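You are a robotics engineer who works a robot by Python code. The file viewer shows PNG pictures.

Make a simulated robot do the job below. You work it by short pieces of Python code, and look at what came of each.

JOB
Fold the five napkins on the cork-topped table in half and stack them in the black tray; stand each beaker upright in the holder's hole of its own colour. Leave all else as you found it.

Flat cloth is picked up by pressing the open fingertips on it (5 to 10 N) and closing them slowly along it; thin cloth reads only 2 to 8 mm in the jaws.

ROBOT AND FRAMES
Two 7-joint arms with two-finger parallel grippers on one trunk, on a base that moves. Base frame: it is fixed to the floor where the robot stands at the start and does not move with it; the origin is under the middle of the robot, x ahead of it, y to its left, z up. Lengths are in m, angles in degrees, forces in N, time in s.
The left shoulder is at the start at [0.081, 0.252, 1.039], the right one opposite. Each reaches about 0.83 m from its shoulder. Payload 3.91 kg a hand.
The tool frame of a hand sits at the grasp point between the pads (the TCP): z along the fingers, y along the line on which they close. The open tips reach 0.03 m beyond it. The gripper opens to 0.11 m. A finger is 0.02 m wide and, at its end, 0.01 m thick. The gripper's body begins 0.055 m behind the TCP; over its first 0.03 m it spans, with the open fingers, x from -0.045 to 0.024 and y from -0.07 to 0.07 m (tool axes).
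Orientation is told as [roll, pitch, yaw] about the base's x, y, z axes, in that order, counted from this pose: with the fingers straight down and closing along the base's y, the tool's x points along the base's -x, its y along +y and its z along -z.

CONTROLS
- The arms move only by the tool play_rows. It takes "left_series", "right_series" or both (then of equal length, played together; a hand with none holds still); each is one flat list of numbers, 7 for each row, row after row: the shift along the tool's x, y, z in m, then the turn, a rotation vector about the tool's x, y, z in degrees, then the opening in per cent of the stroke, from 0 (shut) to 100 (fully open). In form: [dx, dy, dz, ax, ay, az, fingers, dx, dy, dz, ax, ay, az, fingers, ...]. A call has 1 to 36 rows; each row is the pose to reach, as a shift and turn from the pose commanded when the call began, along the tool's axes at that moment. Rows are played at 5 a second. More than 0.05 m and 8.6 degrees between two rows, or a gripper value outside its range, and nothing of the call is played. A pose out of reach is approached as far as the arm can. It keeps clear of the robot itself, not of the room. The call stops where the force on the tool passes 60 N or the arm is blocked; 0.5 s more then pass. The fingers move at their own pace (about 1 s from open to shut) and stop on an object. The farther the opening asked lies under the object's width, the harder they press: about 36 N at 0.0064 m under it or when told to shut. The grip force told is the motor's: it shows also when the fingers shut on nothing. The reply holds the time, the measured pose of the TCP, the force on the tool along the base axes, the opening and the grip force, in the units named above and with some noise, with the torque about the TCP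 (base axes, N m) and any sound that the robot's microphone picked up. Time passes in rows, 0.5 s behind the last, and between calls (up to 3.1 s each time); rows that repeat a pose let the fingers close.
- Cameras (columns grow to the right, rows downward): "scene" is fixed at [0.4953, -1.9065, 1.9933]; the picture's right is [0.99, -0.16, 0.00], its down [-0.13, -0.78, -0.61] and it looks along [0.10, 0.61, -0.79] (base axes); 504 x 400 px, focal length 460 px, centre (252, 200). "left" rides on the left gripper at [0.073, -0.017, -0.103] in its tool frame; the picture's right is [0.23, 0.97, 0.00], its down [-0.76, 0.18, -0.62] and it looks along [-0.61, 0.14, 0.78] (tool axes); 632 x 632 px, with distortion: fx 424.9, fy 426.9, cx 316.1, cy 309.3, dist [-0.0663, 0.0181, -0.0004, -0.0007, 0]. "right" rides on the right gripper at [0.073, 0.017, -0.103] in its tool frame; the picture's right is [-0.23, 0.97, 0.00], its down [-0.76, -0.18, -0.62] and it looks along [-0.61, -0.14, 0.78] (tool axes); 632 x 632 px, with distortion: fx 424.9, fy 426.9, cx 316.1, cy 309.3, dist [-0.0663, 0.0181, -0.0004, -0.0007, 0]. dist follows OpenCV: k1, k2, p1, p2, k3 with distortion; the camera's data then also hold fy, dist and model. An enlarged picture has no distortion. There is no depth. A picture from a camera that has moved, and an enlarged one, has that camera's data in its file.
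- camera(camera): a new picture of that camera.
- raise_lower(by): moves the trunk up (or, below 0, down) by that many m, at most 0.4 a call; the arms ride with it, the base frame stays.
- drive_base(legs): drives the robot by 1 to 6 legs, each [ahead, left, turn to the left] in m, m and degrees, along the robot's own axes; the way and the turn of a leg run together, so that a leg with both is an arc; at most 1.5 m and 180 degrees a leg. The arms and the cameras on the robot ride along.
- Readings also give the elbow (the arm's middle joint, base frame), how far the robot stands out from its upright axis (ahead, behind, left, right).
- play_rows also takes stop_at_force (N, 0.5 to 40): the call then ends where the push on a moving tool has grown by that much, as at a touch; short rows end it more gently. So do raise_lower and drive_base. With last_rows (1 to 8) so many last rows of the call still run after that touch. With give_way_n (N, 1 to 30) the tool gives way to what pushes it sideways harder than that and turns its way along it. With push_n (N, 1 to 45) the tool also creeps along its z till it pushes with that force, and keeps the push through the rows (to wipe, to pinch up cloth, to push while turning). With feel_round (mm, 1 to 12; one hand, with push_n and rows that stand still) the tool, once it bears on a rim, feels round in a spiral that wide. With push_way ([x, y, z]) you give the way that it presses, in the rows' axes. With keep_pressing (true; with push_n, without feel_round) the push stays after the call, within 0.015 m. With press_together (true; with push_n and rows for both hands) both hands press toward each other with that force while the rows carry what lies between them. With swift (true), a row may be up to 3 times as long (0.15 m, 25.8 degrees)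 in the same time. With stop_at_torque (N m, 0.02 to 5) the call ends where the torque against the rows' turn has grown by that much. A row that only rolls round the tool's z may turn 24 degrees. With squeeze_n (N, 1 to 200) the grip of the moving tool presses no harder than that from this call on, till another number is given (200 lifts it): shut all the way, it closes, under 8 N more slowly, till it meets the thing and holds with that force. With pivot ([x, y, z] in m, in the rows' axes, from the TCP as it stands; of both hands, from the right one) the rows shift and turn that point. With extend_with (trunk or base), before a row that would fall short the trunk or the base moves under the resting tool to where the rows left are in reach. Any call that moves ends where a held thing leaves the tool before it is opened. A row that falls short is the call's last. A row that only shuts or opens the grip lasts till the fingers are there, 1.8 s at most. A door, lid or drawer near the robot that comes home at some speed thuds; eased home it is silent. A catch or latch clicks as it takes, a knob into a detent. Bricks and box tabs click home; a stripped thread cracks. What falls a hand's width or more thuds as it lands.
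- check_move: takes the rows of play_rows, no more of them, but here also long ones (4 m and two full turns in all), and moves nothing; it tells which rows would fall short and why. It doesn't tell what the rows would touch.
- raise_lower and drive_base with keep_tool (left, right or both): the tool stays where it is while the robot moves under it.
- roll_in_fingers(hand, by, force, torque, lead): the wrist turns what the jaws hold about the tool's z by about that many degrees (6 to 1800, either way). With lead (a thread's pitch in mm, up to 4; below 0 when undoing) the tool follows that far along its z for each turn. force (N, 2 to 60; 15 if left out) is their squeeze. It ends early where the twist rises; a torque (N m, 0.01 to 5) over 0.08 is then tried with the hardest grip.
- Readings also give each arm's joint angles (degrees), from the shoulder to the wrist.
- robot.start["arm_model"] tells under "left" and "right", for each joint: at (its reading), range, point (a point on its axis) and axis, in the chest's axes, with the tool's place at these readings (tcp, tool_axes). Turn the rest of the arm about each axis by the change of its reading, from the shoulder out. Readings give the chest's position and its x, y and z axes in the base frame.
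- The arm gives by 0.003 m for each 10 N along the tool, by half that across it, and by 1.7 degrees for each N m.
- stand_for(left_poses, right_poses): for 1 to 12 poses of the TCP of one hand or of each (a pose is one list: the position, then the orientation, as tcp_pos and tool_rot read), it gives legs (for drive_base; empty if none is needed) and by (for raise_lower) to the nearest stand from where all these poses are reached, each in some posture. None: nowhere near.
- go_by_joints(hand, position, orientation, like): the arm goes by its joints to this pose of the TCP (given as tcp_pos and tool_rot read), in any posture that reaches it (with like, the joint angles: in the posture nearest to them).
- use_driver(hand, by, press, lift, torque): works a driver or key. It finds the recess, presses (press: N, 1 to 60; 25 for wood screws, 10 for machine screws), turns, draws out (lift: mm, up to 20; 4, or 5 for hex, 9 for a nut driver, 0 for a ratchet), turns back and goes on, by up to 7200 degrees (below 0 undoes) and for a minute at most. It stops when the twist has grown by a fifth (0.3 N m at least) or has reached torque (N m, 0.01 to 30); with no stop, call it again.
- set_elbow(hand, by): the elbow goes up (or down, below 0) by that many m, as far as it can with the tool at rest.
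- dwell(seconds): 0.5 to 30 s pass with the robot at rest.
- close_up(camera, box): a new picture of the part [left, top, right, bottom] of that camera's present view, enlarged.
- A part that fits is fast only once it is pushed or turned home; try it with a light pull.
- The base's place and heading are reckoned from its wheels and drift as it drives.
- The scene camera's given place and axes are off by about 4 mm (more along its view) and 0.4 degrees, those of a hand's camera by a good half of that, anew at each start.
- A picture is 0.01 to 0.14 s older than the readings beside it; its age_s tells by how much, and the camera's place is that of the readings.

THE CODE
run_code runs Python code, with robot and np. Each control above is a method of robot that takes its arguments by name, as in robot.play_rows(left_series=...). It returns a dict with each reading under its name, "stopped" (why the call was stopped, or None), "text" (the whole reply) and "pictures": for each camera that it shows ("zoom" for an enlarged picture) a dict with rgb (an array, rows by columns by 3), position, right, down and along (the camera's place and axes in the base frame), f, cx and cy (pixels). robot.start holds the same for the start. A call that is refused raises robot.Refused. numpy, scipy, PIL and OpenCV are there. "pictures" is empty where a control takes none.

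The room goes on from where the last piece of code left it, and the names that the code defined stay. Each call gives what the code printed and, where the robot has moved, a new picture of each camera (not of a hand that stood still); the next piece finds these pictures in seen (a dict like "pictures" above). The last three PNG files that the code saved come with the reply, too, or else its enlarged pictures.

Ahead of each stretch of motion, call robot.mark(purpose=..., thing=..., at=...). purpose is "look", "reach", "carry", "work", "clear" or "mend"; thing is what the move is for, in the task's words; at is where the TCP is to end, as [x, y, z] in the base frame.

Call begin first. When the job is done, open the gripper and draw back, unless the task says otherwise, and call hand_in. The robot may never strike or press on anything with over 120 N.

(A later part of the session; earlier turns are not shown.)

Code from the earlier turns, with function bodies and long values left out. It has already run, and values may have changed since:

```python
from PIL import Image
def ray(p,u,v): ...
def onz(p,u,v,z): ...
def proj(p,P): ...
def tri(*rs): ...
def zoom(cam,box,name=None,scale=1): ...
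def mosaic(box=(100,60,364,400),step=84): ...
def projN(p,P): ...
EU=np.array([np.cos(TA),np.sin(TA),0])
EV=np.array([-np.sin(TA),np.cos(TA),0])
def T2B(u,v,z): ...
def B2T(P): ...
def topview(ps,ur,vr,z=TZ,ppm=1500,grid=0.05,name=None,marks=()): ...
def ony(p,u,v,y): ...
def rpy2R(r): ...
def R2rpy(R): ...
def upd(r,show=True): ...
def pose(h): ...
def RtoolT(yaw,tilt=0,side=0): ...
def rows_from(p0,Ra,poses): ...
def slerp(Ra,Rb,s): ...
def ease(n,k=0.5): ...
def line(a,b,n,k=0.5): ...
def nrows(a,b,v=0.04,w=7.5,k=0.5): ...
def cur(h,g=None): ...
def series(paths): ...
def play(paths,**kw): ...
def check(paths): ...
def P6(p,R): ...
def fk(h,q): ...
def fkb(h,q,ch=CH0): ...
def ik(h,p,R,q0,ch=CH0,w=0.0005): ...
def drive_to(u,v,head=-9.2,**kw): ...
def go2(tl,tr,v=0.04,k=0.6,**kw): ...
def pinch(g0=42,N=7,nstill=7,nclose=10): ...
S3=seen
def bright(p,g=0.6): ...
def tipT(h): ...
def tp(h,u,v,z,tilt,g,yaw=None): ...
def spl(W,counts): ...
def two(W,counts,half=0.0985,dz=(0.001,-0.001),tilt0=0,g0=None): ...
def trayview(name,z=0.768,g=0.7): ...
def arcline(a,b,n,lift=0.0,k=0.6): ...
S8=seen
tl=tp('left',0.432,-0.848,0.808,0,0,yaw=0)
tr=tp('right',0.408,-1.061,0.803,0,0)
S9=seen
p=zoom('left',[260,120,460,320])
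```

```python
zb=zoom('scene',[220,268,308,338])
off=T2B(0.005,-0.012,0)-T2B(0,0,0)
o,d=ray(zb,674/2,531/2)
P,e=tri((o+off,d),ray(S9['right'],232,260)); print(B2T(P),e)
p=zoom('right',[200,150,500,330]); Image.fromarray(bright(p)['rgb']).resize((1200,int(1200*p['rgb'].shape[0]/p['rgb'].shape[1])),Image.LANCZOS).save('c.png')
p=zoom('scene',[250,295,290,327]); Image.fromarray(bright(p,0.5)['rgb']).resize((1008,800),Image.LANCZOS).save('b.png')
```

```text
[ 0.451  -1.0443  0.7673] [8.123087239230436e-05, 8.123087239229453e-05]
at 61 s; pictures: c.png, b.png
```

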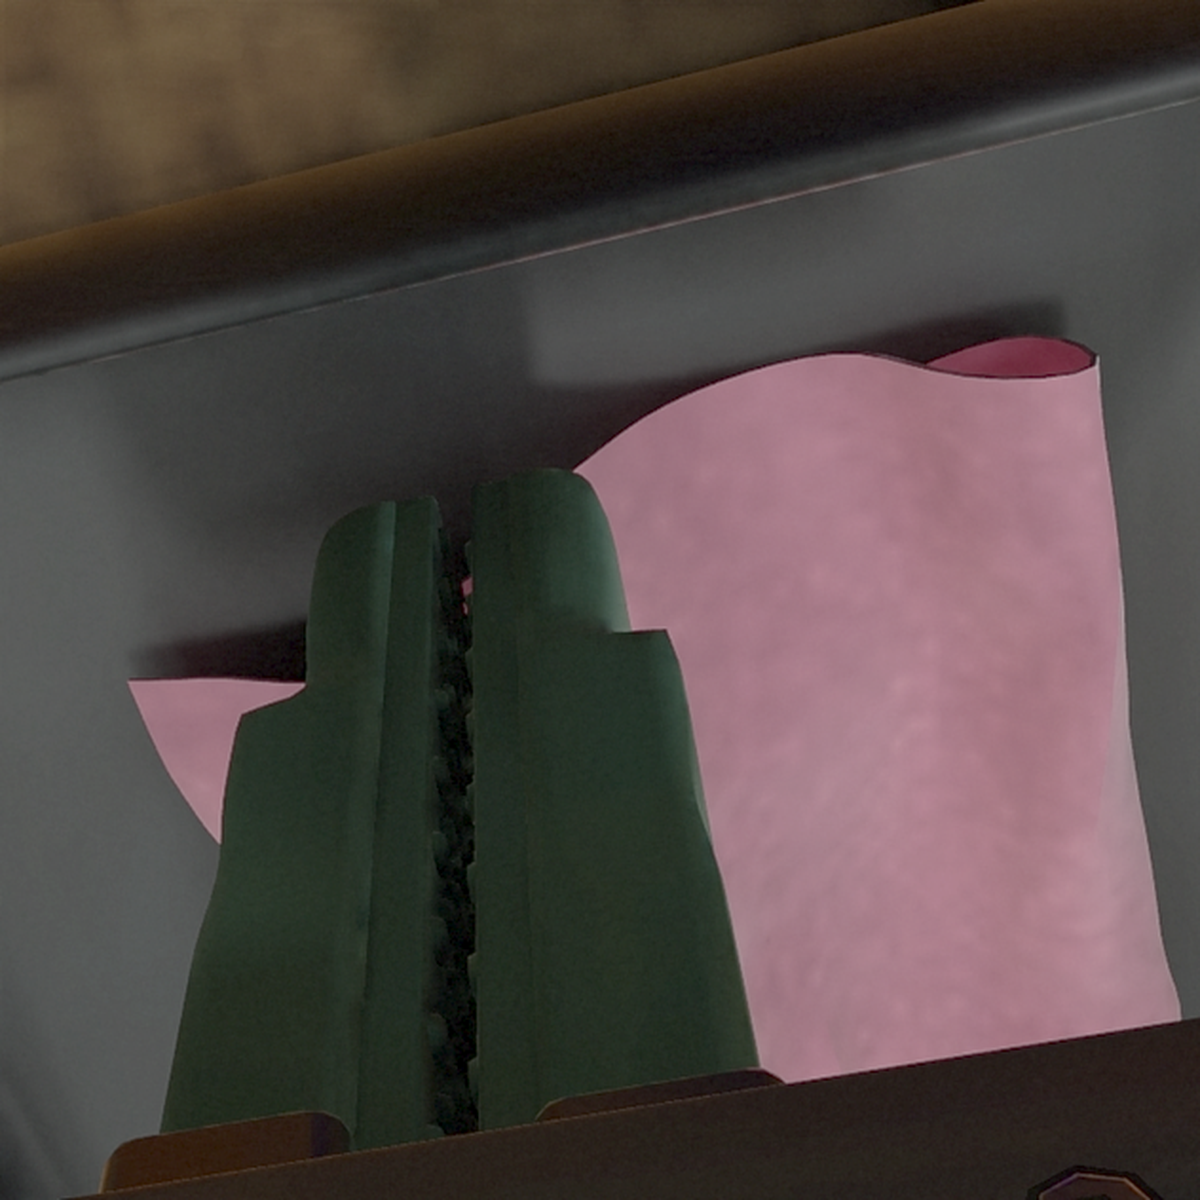

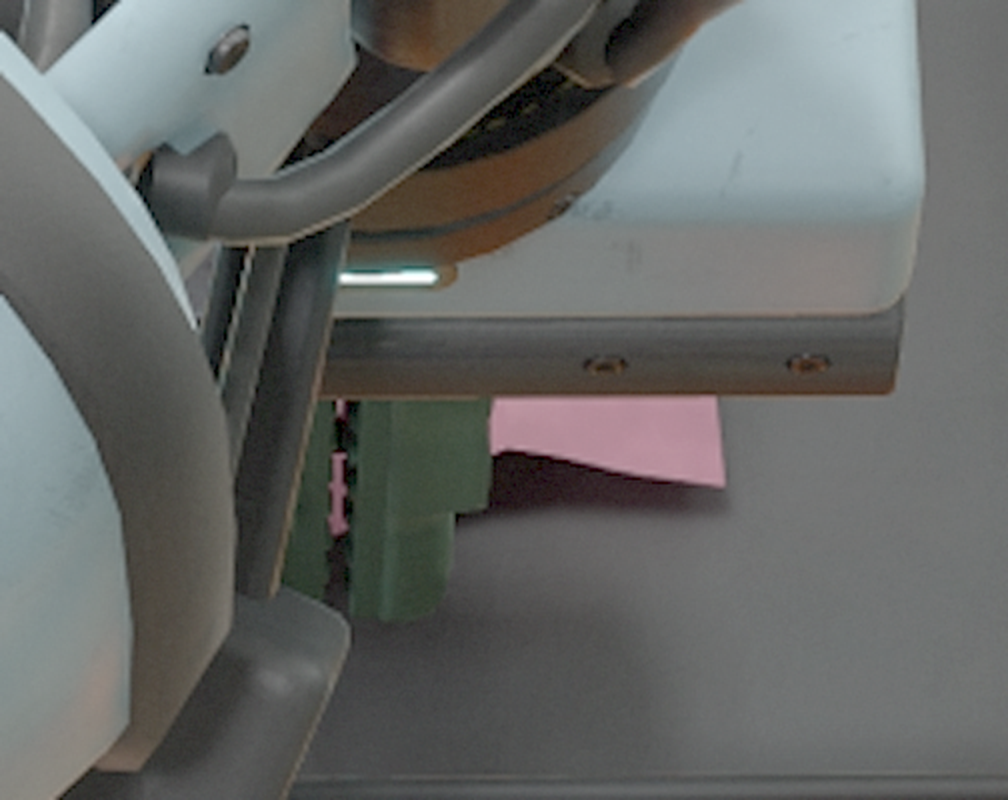

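```python
tl=tp('left',0.430,-0.840,0.777,0,0,yaw=0); tr=tp('right',0.420,-1.050,0.775,0,0)
robot.mark(purpose='mend',thing='pink napkin',at=[float(x) for x in tl[0]])
n=7
r=play({'left':arcline(cur('left',0),tl,n,0.004),'right':arcline(cur('right',0),tr,n,0.004)})
S10={h:robot.camera(camera=h)['pictures'][h] for h in('left','right')}
topview([bright(S10['left'])],(0.33,0.53),(-0.96,-0.77),z=0.769,ppm=4000,grid=0.01,name='a.png')
topview([bright(S10['right'])],(0.31,0.51),(-1.12,-0.95),z=0.769,ppm=4000,grid=0.01,name='b.png');
pt=trayview('c.png')
```

```text
t 62.8 stopped None
  left T [ 0.4299 -0.8396  0.8074] rot [-0.1, -0.1, -8.8] F [-0.1, -0.1, -0.5] M [0.02, -0.01, -0.01] w 0.0018 36.6 q [119.2, 3.2, -90.2, 52.0, 86.9, -86.9, 49.7] elb [0.487, -0.9431, 1.015]
  right T [ 0.4201 -1.0498  0.8048] rot [0.2, -0.2, 81.2] F [0.3, 0.1, -0.1] M [-0.01, 0.03, 0.02] w 0.0016 35.7 q [116.1, 26.7, -85.2, 71.2, 83.5, -89.2, -46.5] elb [0.361, -1.546, 1.002]
  base [0.0413, -1.1133, -9.5] [-0.206  -0.8662] chest [0.1024, -1.1218, 1.0511]
  > left joints allow a turn about the tool's z of: [220.0, -120.0]
  > right joints allow a turn about the tool's z of: [220.0, -120.0]
  > stops so far: 1
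at 63 s; pictures: scene, right, left, a.png, b.png, c.png
```

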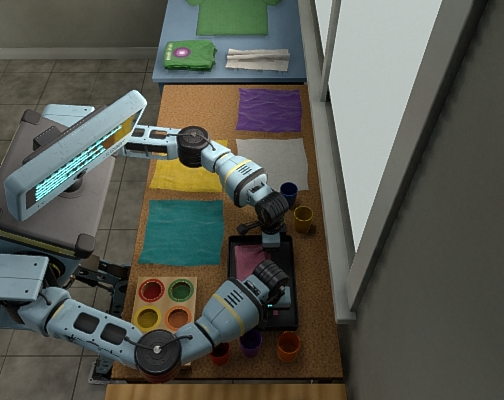

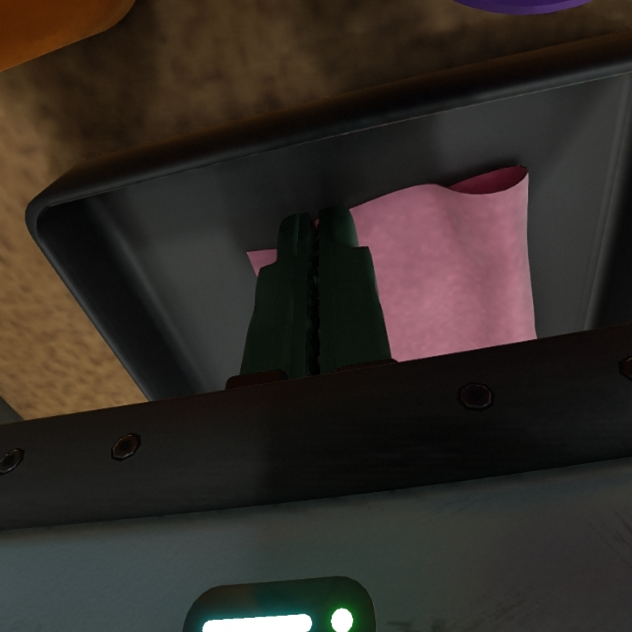

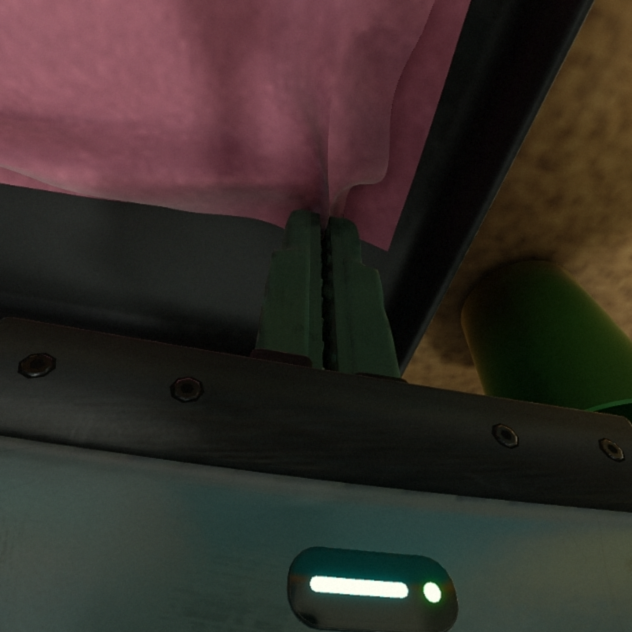

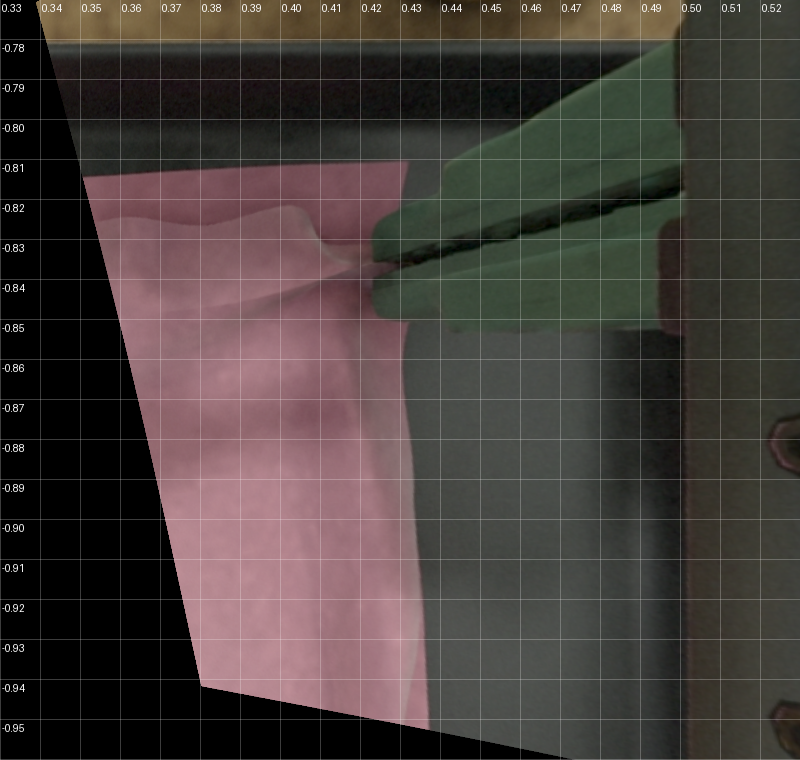

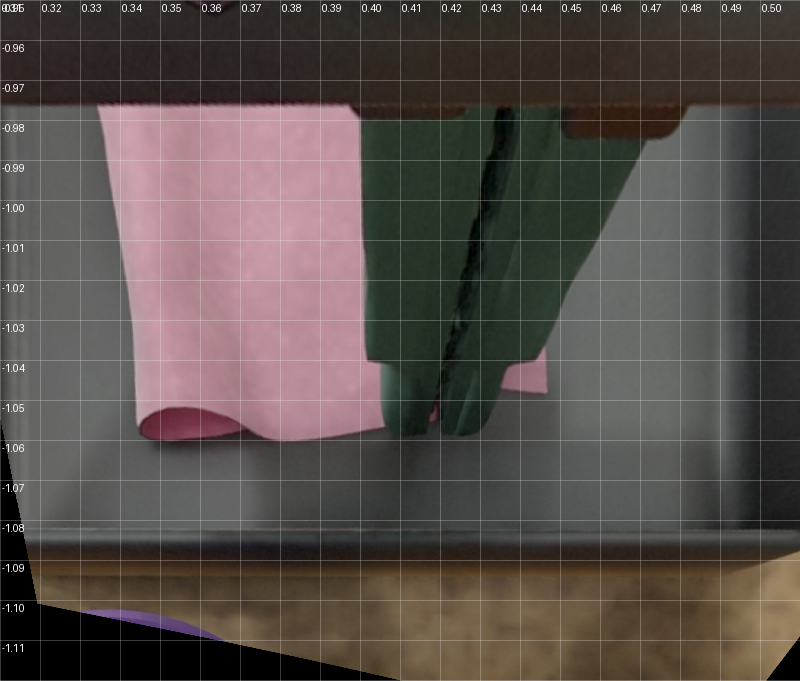

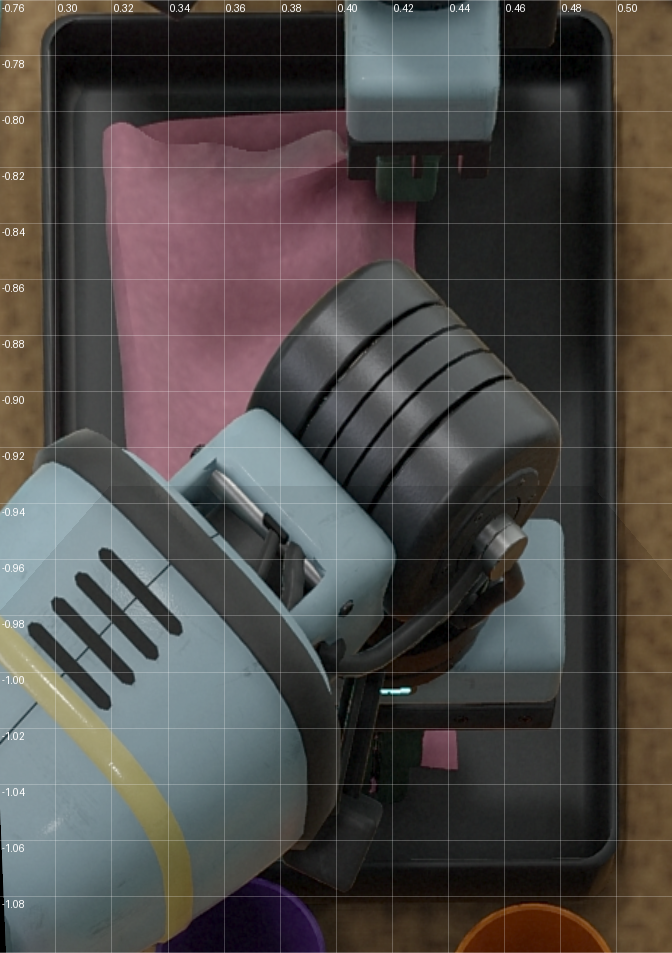

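```python
robot.mark(purpose='clear',thing='pink napkin',at=[float(x) for x in T2B(0.43,-0.83,0.87)])
def wp(h,W,counts,yaw=None,tilt0=0,g0=0):
    t0=tipT(h); return [tp(h,*x,yaw=yaw) for x in spl([[*t0,tilt0,g0]]+W,counts)]
PL=wp('left',[[0.431,-0.834,0.776,0,0],[0.431,-0.826,0.776,0,26],[0.431,-0.826,0.80,0,30],[0.425,-0.826,0.85,0,32]],[2,4,3,3],yaw=0)
PR=wp('right',[[0.420,-1.046,0.774,0,0],[0.430,-1.046,0.774,0,26],[0.430,-1.046,0.80,0,30],[0.425,-1.04,0.85,0,32]],[2,4,3,3])
r=play({'left':PL,'right':PR})
S11={h:robot.camera(camera=h)['pictures'][h] for h in('left','right')}
topview([bright(S11['left'])],(0.31,0.53),(-1.0,-0.77),z=0.769,ppm=3000,grid=0.01,name='a.png')
topview([bright(S11['right'])],(0.31,0.53),(-1.12,-0.89),z=0.769,ppm=3000,grid=0.01,name='b.png');
pt=trayview('c.png')
```

```text
t 65.9 stopped None
  left T [ 0.4241 -0.8255  0.8796] rot [0.0, -0.1, -9.4] F [0.5, 0.0, -0.5] M [0.0, 0.06, 0.0] w 0.0353 0.1 q [125.8, 6.7, -87.8, 57.4, 90.4, -93.1, 50.9] elb [0.4908, -0.923, 1.052]
  right T [ 0.4246 -1.0396  0.8799] rot [-0.3, 0.0, 80.6] F [0.4, -0.1, -0.3] M [0.0, 0.06, 0.0] w 0.0353 0.2 q [123.3, 25.1, -83.6, 70.1, 87.3, -95.6, -45.2] elb [0.368, -1.538, 1.0402]
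  base [0.0413, -1.1133, -9.5] [-0.206  -0.8662] chest [0.1028, -1.1221, 1.0496]
  > left joints allow a turn about the tool's z of: [220.0, -120.0]
  > right joints allow a turn about the tool's z of: [220.0, -120.0]
  > stops so far: 1
at 66 s; pictures: scene, right, left, a.png, b.png, c.png
```

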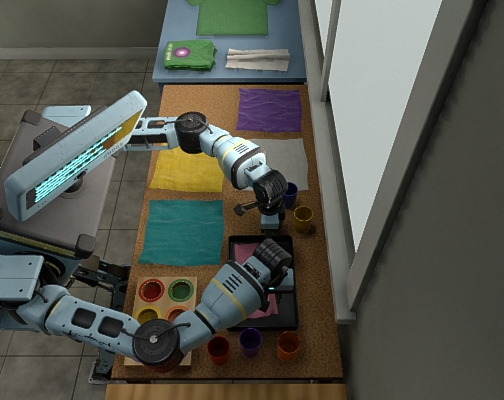

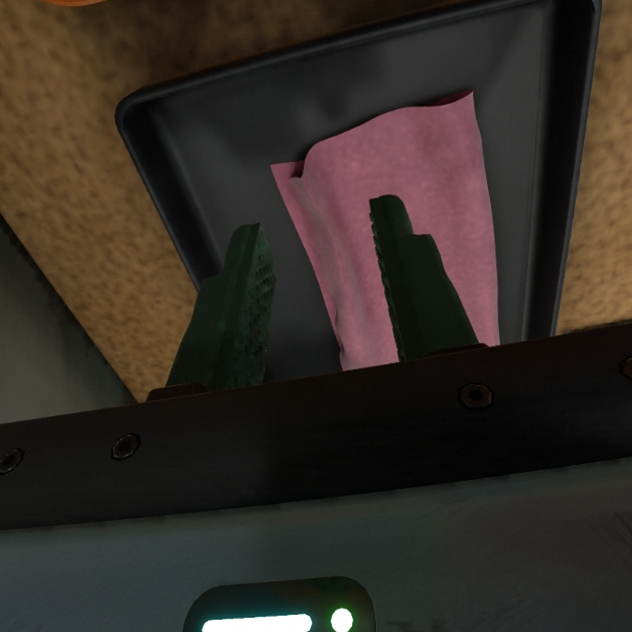

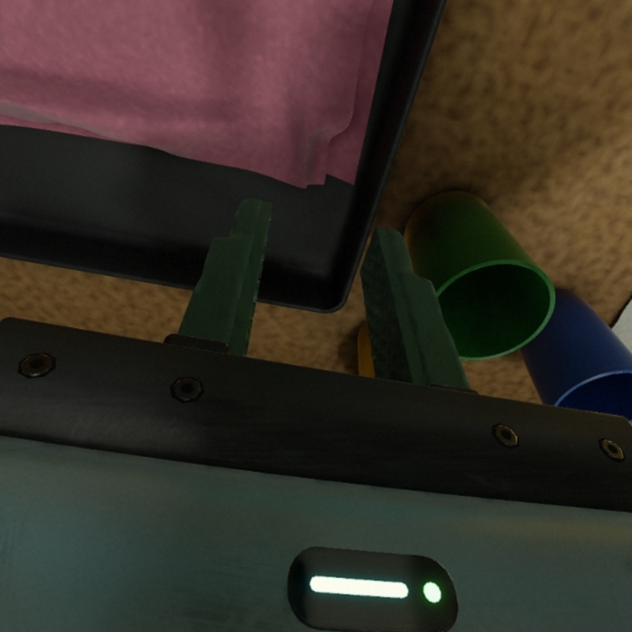

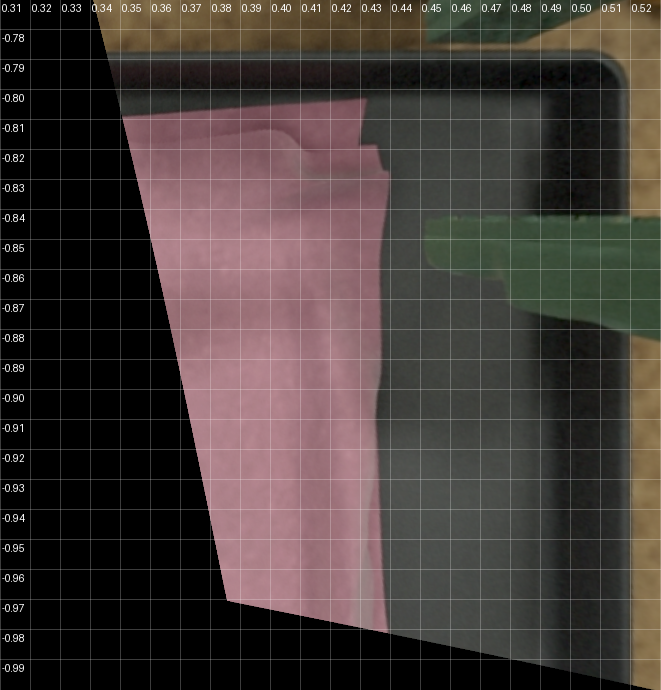

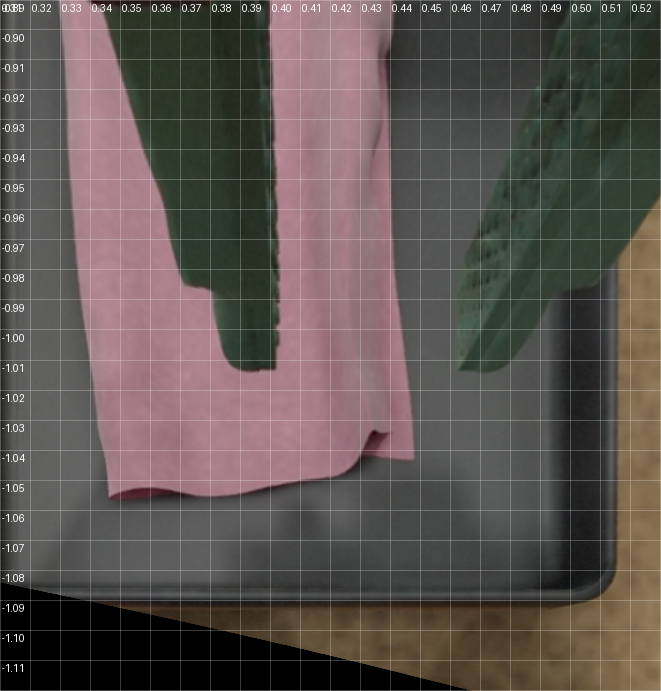

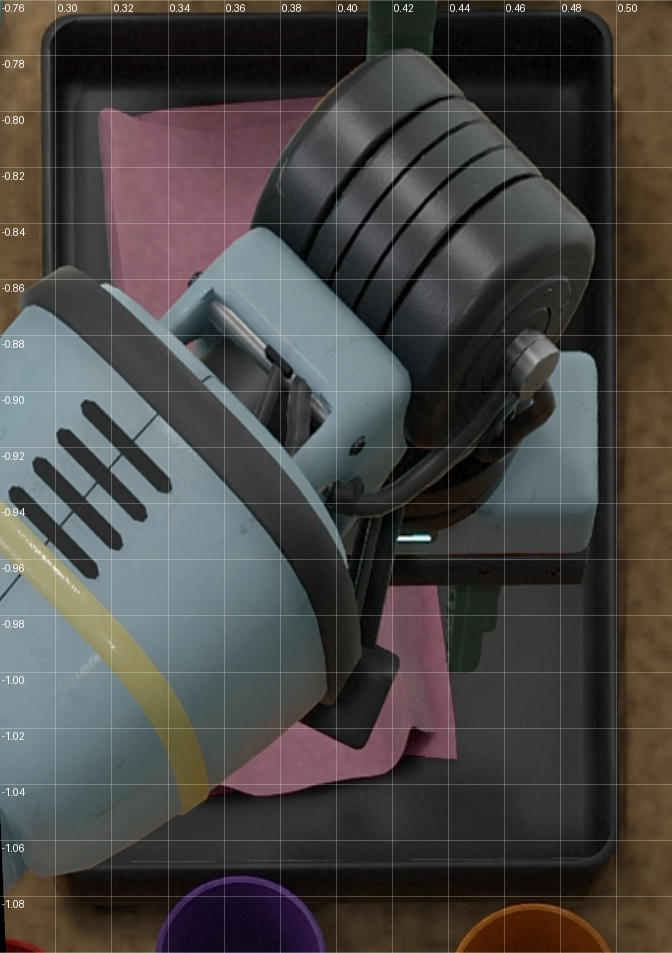

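```python
tl=tp('left',0.154,-0.656,0.87,0,42); tr=tp('right',0.154,-0.858,0.87,0,42)
robot.mark(purpose='reach',thing='teal napkin',at=[float(x) for x in tl[0]])
al,ar=cur('left'),cur('right'); n=max(nrows(al,tl,k=0.6),nrows(ar,tr,k=0.6))
r=play({'left':arcline(al,tl,n,0.025),'right':arcline(ar,tr,n,0.02)})
pt=trayview('c.png')
zoom('scene',[220,235,308,335],'b.png',2);
```

```text
t 69.5 stopped None
  left T [ 0.1542 -0.6568  0.9006] rot [-0.1, 0.0, -99.1] F [0.1, -0.2, -0.5] M [0.04, 0.02, -0.01] w 0.0443 0.1 q [126.3, 55.3, -81.8, 137.6, 98.9, -95.9, -6.8] elb [0.4129, -0.6579, 1.055]
  right T [ 0.1541 -0.8578  0.8993] rot [0.2, 0.2, 80.6] F [0.5, 0.0, -0.1] M [0.0, 0.07, 0.01] w 0.0443 0.0 q [124.3, 12.0, -81.8, 116.6, 94.7, -97.3, 14.8] elb [0.397, -1.4679, 1.0489]
  base [0.0413, -1.1133, -9.5] [-0.206  -0.8662] chest [0.1025, -1.1221, 1.0511]
  > left joints allow a turn about the tool's z of: [160.0, -180.0]
  > right joints allow a turn about the tool's z of: [160.0, -180.0]
  > stops so far: 1
at 69 s; pictures: scene, right, left, c.png, b.png
```

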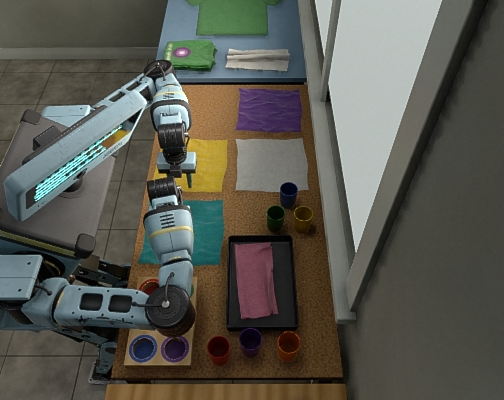

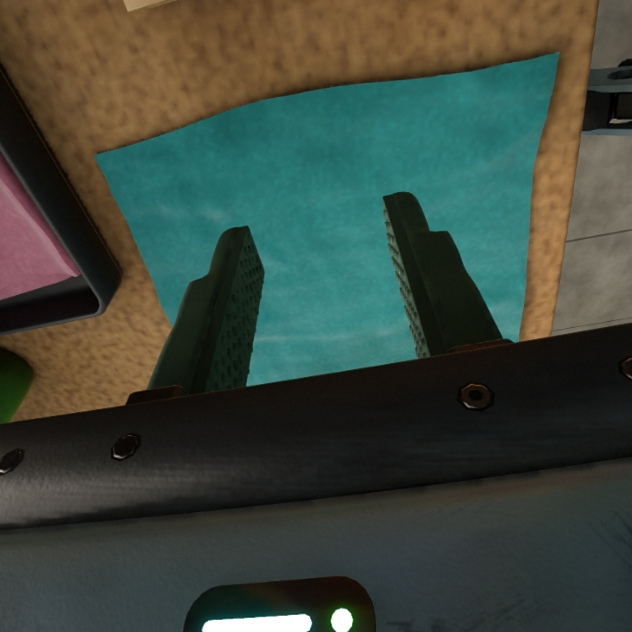

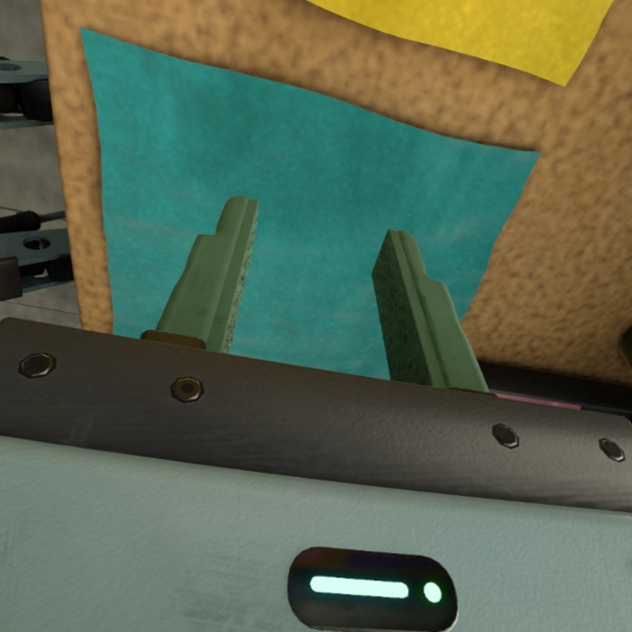

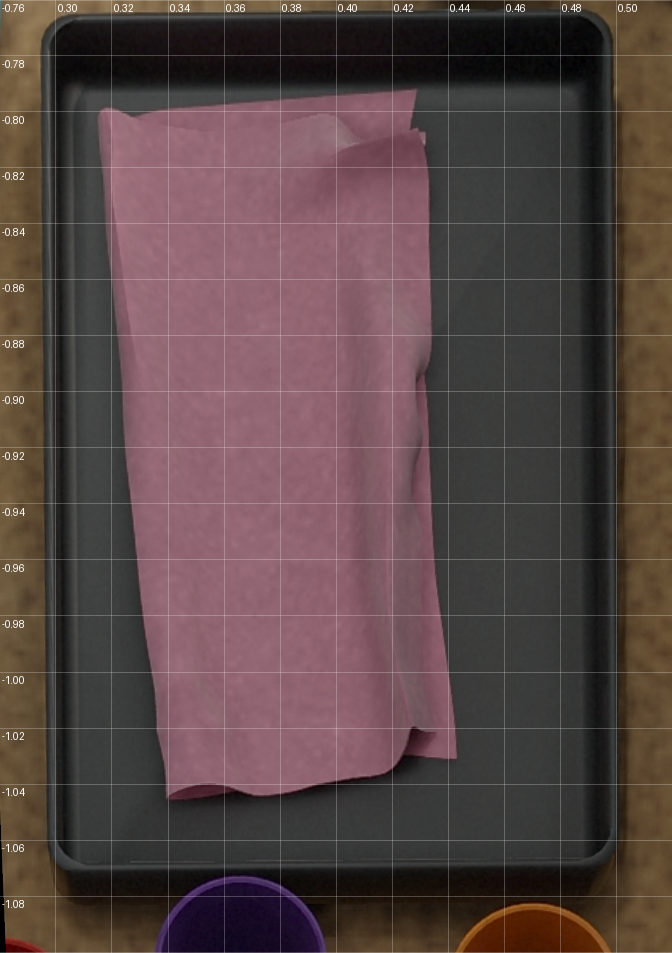

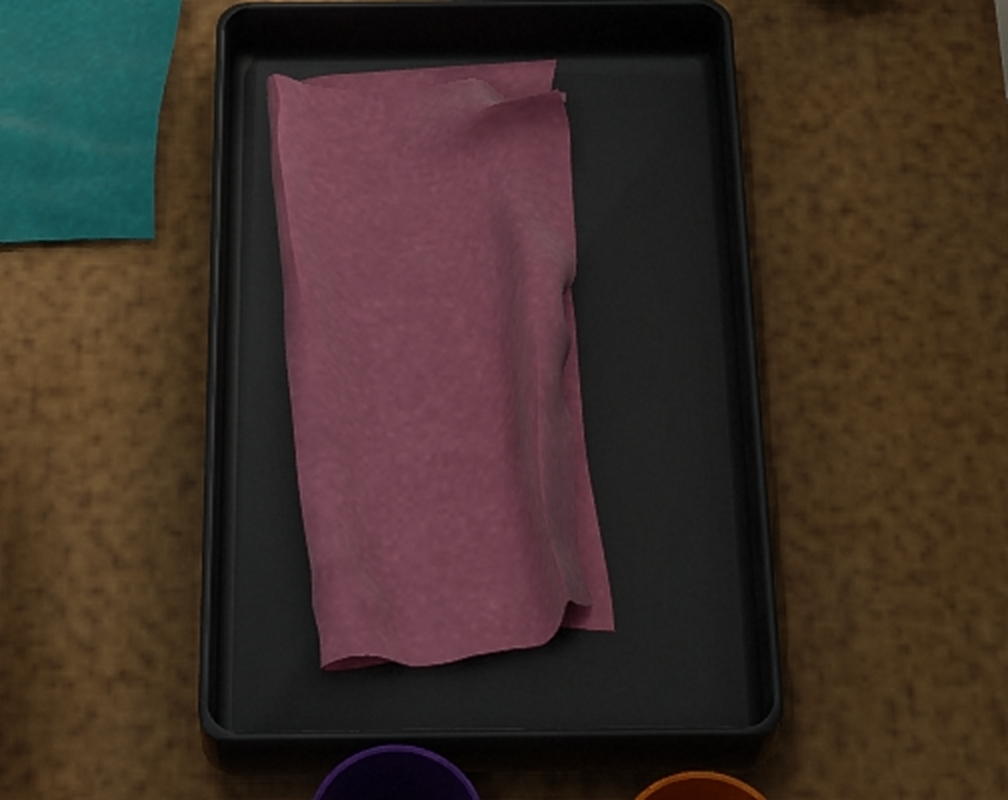

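```python
p=zoom('scene',[250,236,295,272]); Image.fromarray(bright(p)['rgb']).resize((1008,800),Image.LANCZOS).save('a.png')
p=zoom('scene',[245,288,290,324]); Image.fromarray(bright(p)['rgb']).resize((1008,800),Image.LANCZOS).save('b.png')
Image.fromarray(bright(S11['right'])['rgb'][60:380,240:520]).resize((980,1120),Image.LANCZOS).save('c.png')
```

```text
at 69 s; pictures: a.png, b.png, c.png
```

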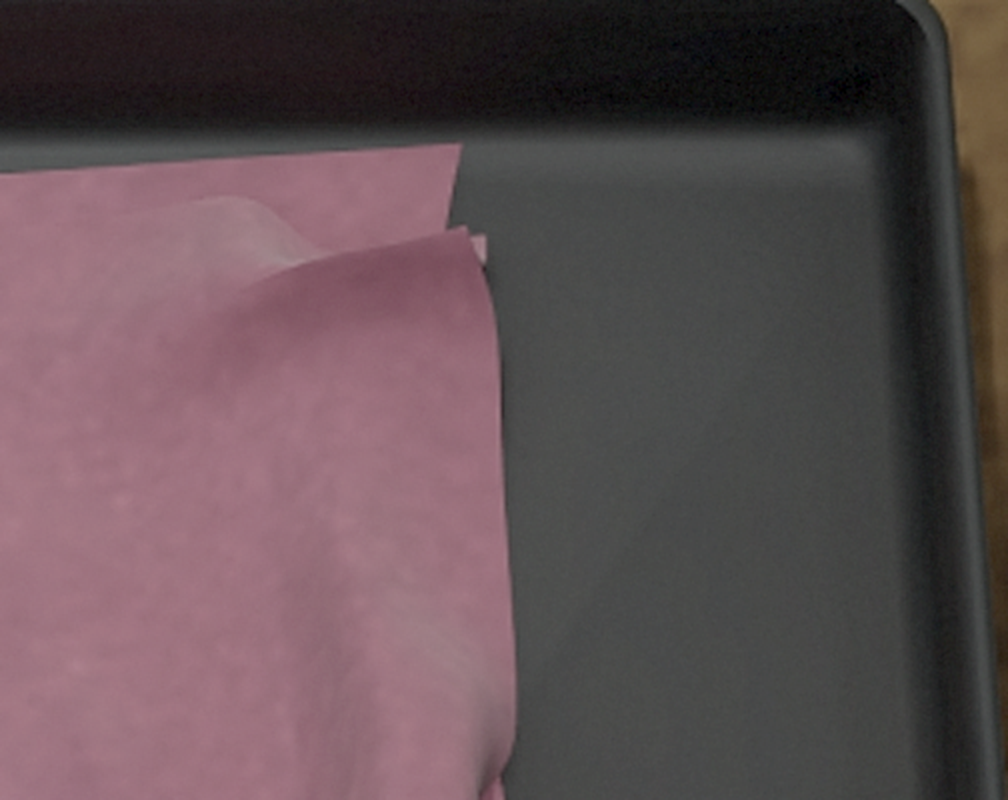

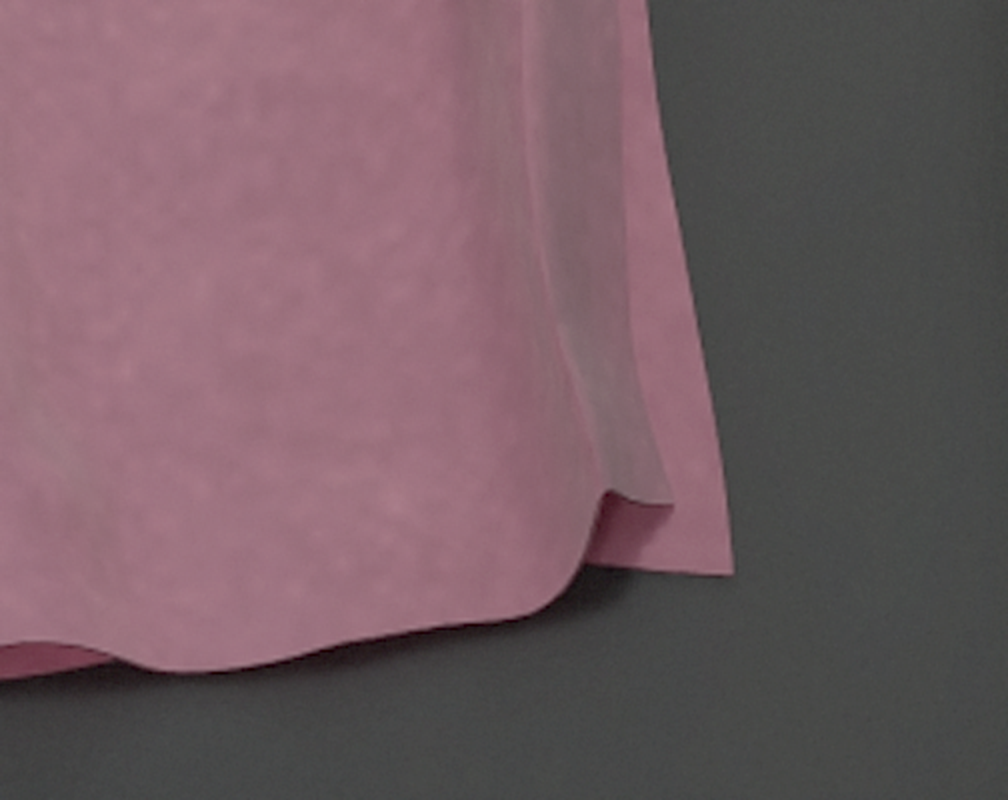

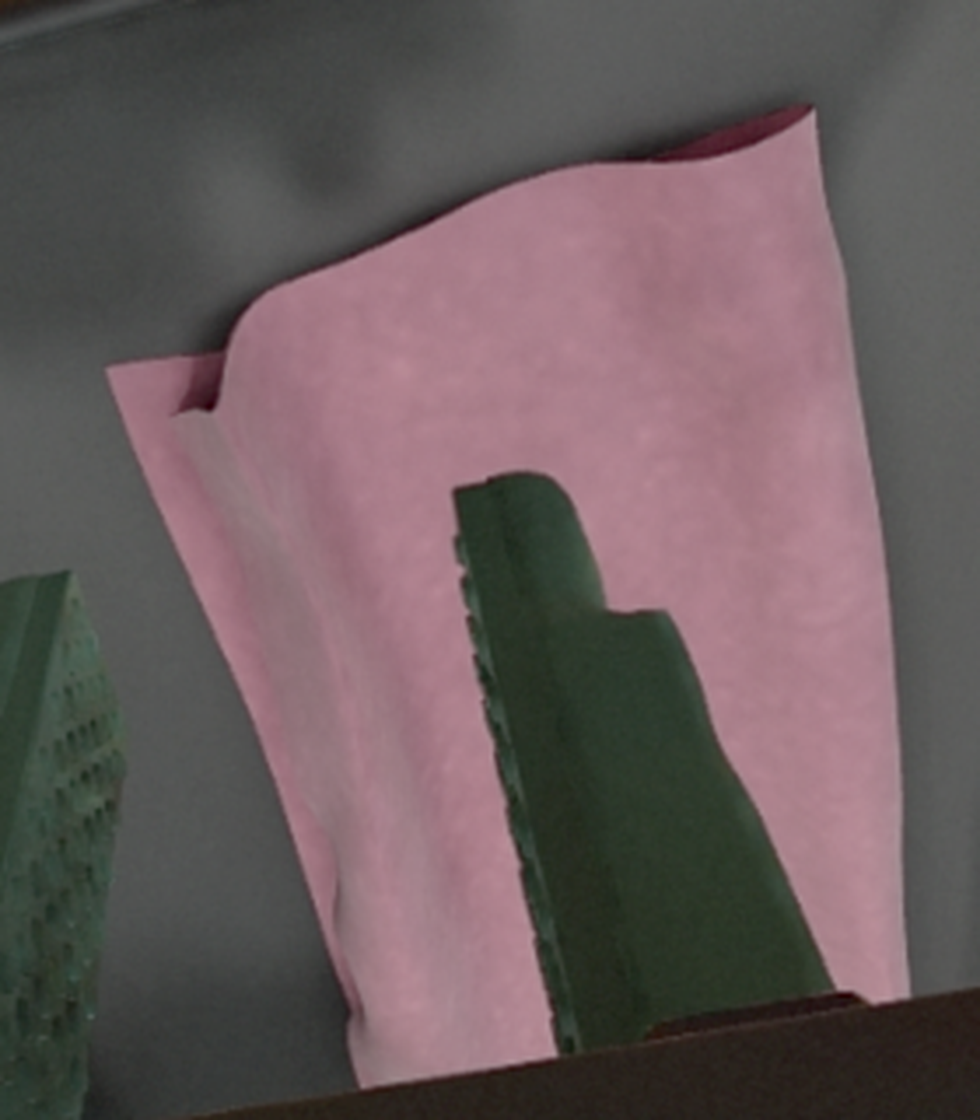

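```python
robot.mark(purpose='mend',thing='pink napkin',at=[float(x) for x in T2B(0.428,-1.022,0.797)])
PR=wp('right',[[0.30,-0.95,0.86,0,28],[0.415,-1.016,0.825,0,17],[0.428,-1.022,0.79,0,15],[0.428,-1.022,0.772,0,15]],[6,5,3,3],g0=40)
r=play({'right':PR})
rows=[]
for g in [15]*5+list(np.linspace(15,37,7)[1:])+[37]: rows+=[0,0,0,0,0,0,float(g)]
r=upd(robot.play_rows(right_series=rows,push_n=4))
```

```text
t 73.1 stopped None
  left T [ 0.1545 -0.6569  0.9007] rot [-0.1, 0.0, -99.0] F [0.1, -0.3, -0.6] M [0.05, 0.02, 0.0] w 0.0443 0.0 q [126.3, 55.3, -81.8, 137.5, 99.0, -95.9, -6.7] elb [0.414, -0.6579, 1.055]
  right T [ 0.4291 -1.0219  0.803 ] rot [0.2, -0.2, 81.0] F [0.3, 0.1, 0.2] M [-0.02, 0.03, 0.0] w 0.0173 0.0 q [116.8, 21.9, -86.5, 66.5, 84.1, -88.5, -46.1] elb [0.375, -1.521, 1.0049]
  base [0.0413, -1.1133, -9.5] [-0.206  -0.8662] chest [0.1026, -1.1221, 1.051]
  > right joints allow a turn about the tool's z of: [220.0, -120.0]
  > stops so far: 1
t 75.7 stopped None
  left T [ 0.1542 -0.6569  0.9007] rot [-0.1, 0.0, -99.0] F [0.2, -0.4, -0.7] M [0.06, 0.02, 0.0] w 0.0443 0.0 q [126.3, 55.3, -81.8, 137.5, 99.0, -95.9, -6.7] elb [0.414, -0.6579, 1.055]
  right T [ 0.4296 -1.0216  0.7924] rot [-0.1, -0.2, 81.0] F [0.6, 0.1, 3.8] M [-0.07, 0.12, 0.01] w 0.0403 0.0 q [115.8, 21.7, -86.6, 66.1, 83.2, -87.4, -46.2] elb [0.375, -1.5199, 0.9991]
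  base [0.0413, -1.1133, -9.5] [-0.206  -0.8662] chest [0.1023, -1.122, 1.0511]
  > right joints allow a turn about the tool's z of: [220.0, -120.0]
  > stops so far: 1
at 76 s; pictures: scene, right
```

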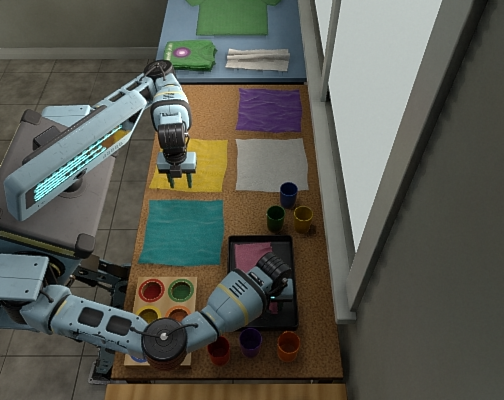

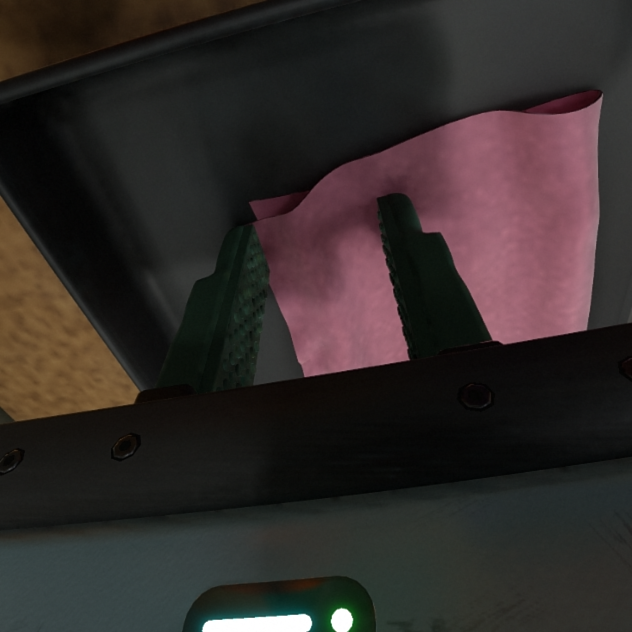

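```python
def onv(p,u,v,vv):
    o,d=ray(p,u,v); ot=B2T(o); dt=np.array([d@EU,d@EV,d[2]]); return ot+dt*(vv-ot[1])/dt[1]
for vv in(-0.298,-0.295): print('apex R',onv(S3['right'],312.6,196.3,vv))
k=180/632
for uv in [(220,133),(300,200),(305,265),(365,275),(385,238),(510,300),(490,420),(560,483)]:
    print(uv,onv(S3['left'],240+uv[0]*k,130+uv[1]*k,-0.043))
zb=dict(p)  # scene zoom [245,288,290,324] taken before smoothing
def tri2(ps_,uvs,ph,uvh):
    o,d=ray(ps_,*uvs); P,e=tri((o+off,d),ray(ph,*uvh)); return B2T(P),e
A=tri2(zb,(610/2,492/2),S11['right'],(240+213/3.5,60+410/3.5)); B=tri2(zb,(673/2,506/2),S11['right'],(240+171/3.5,60+416/3.5)); C=tri2(zb,(540/2,612/2),S11['right'],(240+265/3.5,60+295/3.5))
print(A,B,C,np.linalg.norm(A[0]-B[0]),np.linalg.norm(A[0]-C[0]))
robot.mark(purpose='reach',thing='teal napkin',at=[float(x) for x in T2B(0.158,-0.858,0.88)])
PR=wp('right',[[0.4295,-1.0216,0.785,0,37],[0.405,-1.008,0.83,0,36],[0.28,-0.93,0.86,0,32],[0.158,-0.858,0.85,0,30]],[2,3,5,6],g0=37)
r=play({'right':PR})
pt=trayview('c.png')
```

```text
apex R [ 0.1496 -0.298   0.7863]
apex R [ 0.1503 -0.295   0.7794]
(220, 133) [ 0.1415 -0.043   0.7677]
(300, 200) [ 0.1484 -0.043   0.7784]
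(305, 265) [ 0.1485 -0.043   0.7905]
(365, 275) [ 0.1532 -0.043   0.7899]
(385, 238) [ 0.1553 -0.043   0.7821]
(510, 300) [ 0.165  -0.043   0.7885]
(490, 420) [ 0.1608 -0.043   0.8082]
(560, 483) [ 0.1647 -0.043   0.8144]
(array([ 0.4317, -1.0403,  0.7876]), [8.765968591013763e-05, 8.765968591022035e-05]) (array([ 0.4405, -1.0339,  0.7691]), [3.287464421430972e-05, 3.287464421419955e-05]) (array([ 0.4231, -1.0471,  0.7666]), [0.00013186074445259015, 0.00013186074445271855]) 0.021486442047392598 0.023710760550600125
t 79.4 stopped None
  left T [ 0.1545 -0.657   0.9009] rot [-0.1, 0.0, -99.0] F [0.2, -0.3, -0.9] M [0.05, 0.03, 0.0] w 0.0443 0.1 q [126.8, 55.3, -81.4, 137.5, 99.5, -96.2, -6.6] elb [0.414, -0.6591, 1.0532]
  right T [ 0.1574 -0.8571  0.8768] rot [0.0, 0.3, 80.6] F [0.5, 0.1, -0.2] M [-0.02, 0.06, 0.0] w 0.0344 0.1 q [122.4, 12.1, -83.5, 116.6, 91.7, -96.4, 14.3] elb [0.398, -1.4681, 1.0328]
  base [0.0413, -1.1133, -9.5] [-0.206  -0.8662] chest [0.1029, -1.1221, 1.0484]
  > right joints allow a turn about the tool's z of: [160.0, -180.0]
  > stops so far: 1
at 79 s; pictures: scene, right, c.png
```

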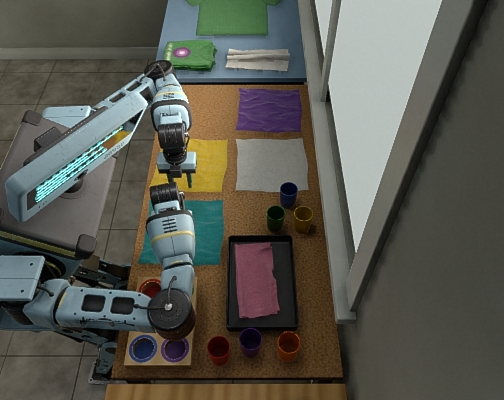

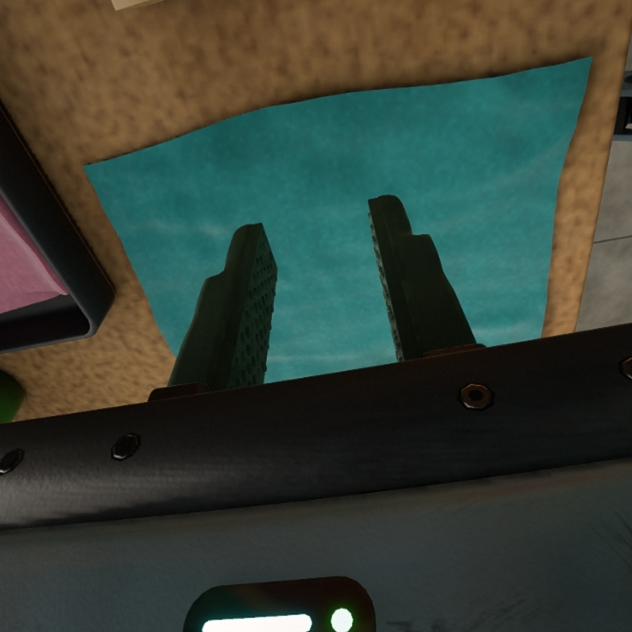

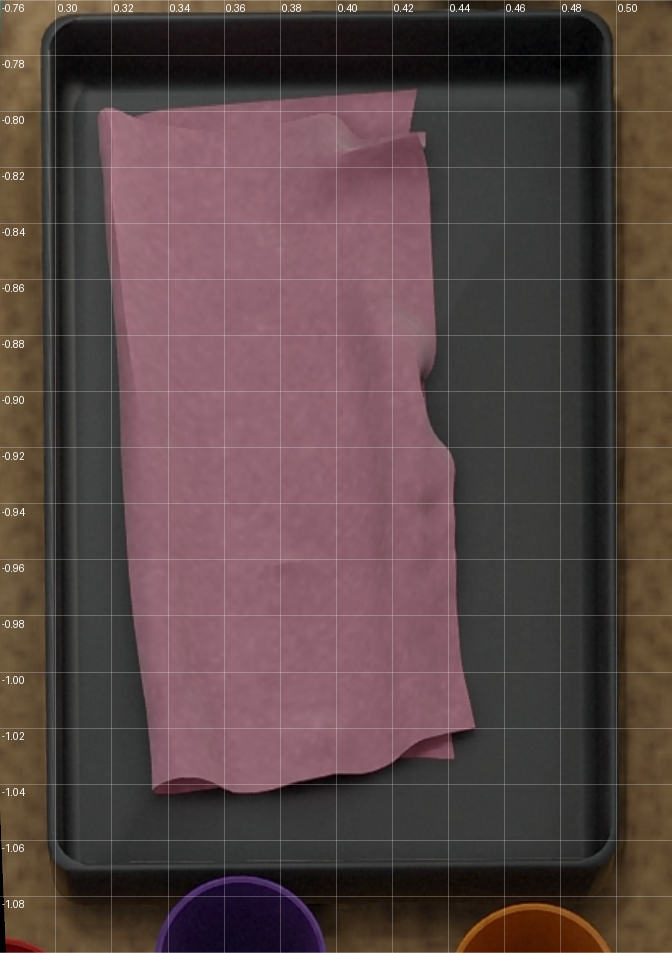

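```python
def corners(h,uvs,z=0.764):
    p=robot.camera(camera=h)['pictures'][h]
    P=np.array([B2T(onz(p,*uv,z)) for uv in uvs]); 
    if h=='right': P[:,0]+=0.003
    print(h,P[:,:2].tolist(),'mid',P.mean(0)[:2],'len',np.linalg.norm(P[0]-P[-1])); return P
CL=corners('left',[(80,28),(540,152)]); CR=corners('right',[(592,57),(84,165)])
def grasp_targets(CL,CR,shift=0.0105,inset=0.024,g=35,ztip=0.771):
    ml,mr=CL.mean(0),CR.mean(0); ev=(ml-mr)/np.linalg.norm(ml-mr); eu=np.array([ev[1],-ev[0],0])
    yaw=np.degrees(np.arctan2(eu[1],eu[0])); a=ml-inset*ev+shift*eu; b=mr+inset*ev+shift*eu
    print('yaw',yaw,a,b)
    return tp('left',a[0],a[1],ztip,0,g,yaw=-90+yaw),tp('right',b[0],b[1],ztip-0.002,0,g,yaw=90+yaw)
tl,tr=grasp_targets(CL,CR)
robot.mark(purpose='reach',thing='teal napkin',at=[float(x) for x in tl[0]])
r=go2(tl,tr,v=0.025)
robot.mark(purpose='work',thing='teal napkin',at=[float(x) for x in tl[0]-[0,0,0.009]])
r=pinch(g0=35,N=7.5,nstill=6,nclose=8)
```

```text
left [[0.02929739049680575, -0.6262271265917047], [0.27863333616618025, -0.6289069509024492]] mid [ 0.154  -0.6276] len 0.24935034642281476
right [[0.02670371067148712, -0.8762767328284361], [0.27768382399674435, -0.8842062105668262]] mid [ 0.1522 -0.8802] len 0.2511053442321819
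yaw -0.4017157937473043 [ 0.1643 -0.6516  0.764 ] [ 0.1629 -0.8563  0.764 ]
t 81.2 stopped None
  left T [ 0.164  -0.6509  0.8007] rot [0.2, -0.1, -99.6] F [0.0, -0.3, -0.7] M [0.04, 0.01, 0.0] w 0.0383 0.1 q [114.4, 56.5, -90.5, 136.1, 80.4, -87.9, -10.2] elb [0.407, -0.6531, 1.006]
  right T [ 0.1631 -0.8567  0.7988] rot [-0.2, -0.2, 80.6] F [0.1, 0.3, -0.3] M [-0.04, 0.02, 0.0] w 0.0374 0.1 q [114.7, 12.9, -91.0, 115.3, 80.7, -90.9, 12.3] elb [0.3921, -1.472, 0.9881]
  base [0.0413, -1.1133, -9.5] [-0.206  -0.8662] chest [0.1026, -1.122, 1.0507]
  > left joints allow a turn about the tool's z of: [160.0, -180.0]
  > right joints allow a turn about the tool's z of: [160.0, -180.0]
  > stops so far: 1
t 90.6 stopped None
  left T [ 0.1633 -0.6514  0.7918] rot [-0.1, 0.1, -99.9] F [-1.8, 0.7, 8.3] M [0.08, 0.05, 0.0] w 0.0016 35.8 q [113.1, 56.0, -91.0, 135.5, 79.2, -87.6, -10.7] elb [0.4081, -0.6549, 1.001]
  right T [ 0.1627 -0.8557  0.7889] rot [0.2, -0.3, 80.7] F [-0.9, 2.3, 5.8] M [0.04, 0.08, 0.01] w 0.0063 13.4 q [113.5, 12.9, -91.6, 114.7, 79.6, -90.3, 11.6] elb [0.391, -1.4711, 0.9809]
  base [0.0413, -1.1133, -9.5] [-0.206  -0.8662] chest [0.1014, -1.1217, 1.0508]
  > left joints allow a turn about the tool's z of: [160.0, -180.0]
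  > right joints allow a turn about the tool's z of: [170.0, -180.0]
  > stops so far: 1
at 91 s; pictures: scene, right, left
```

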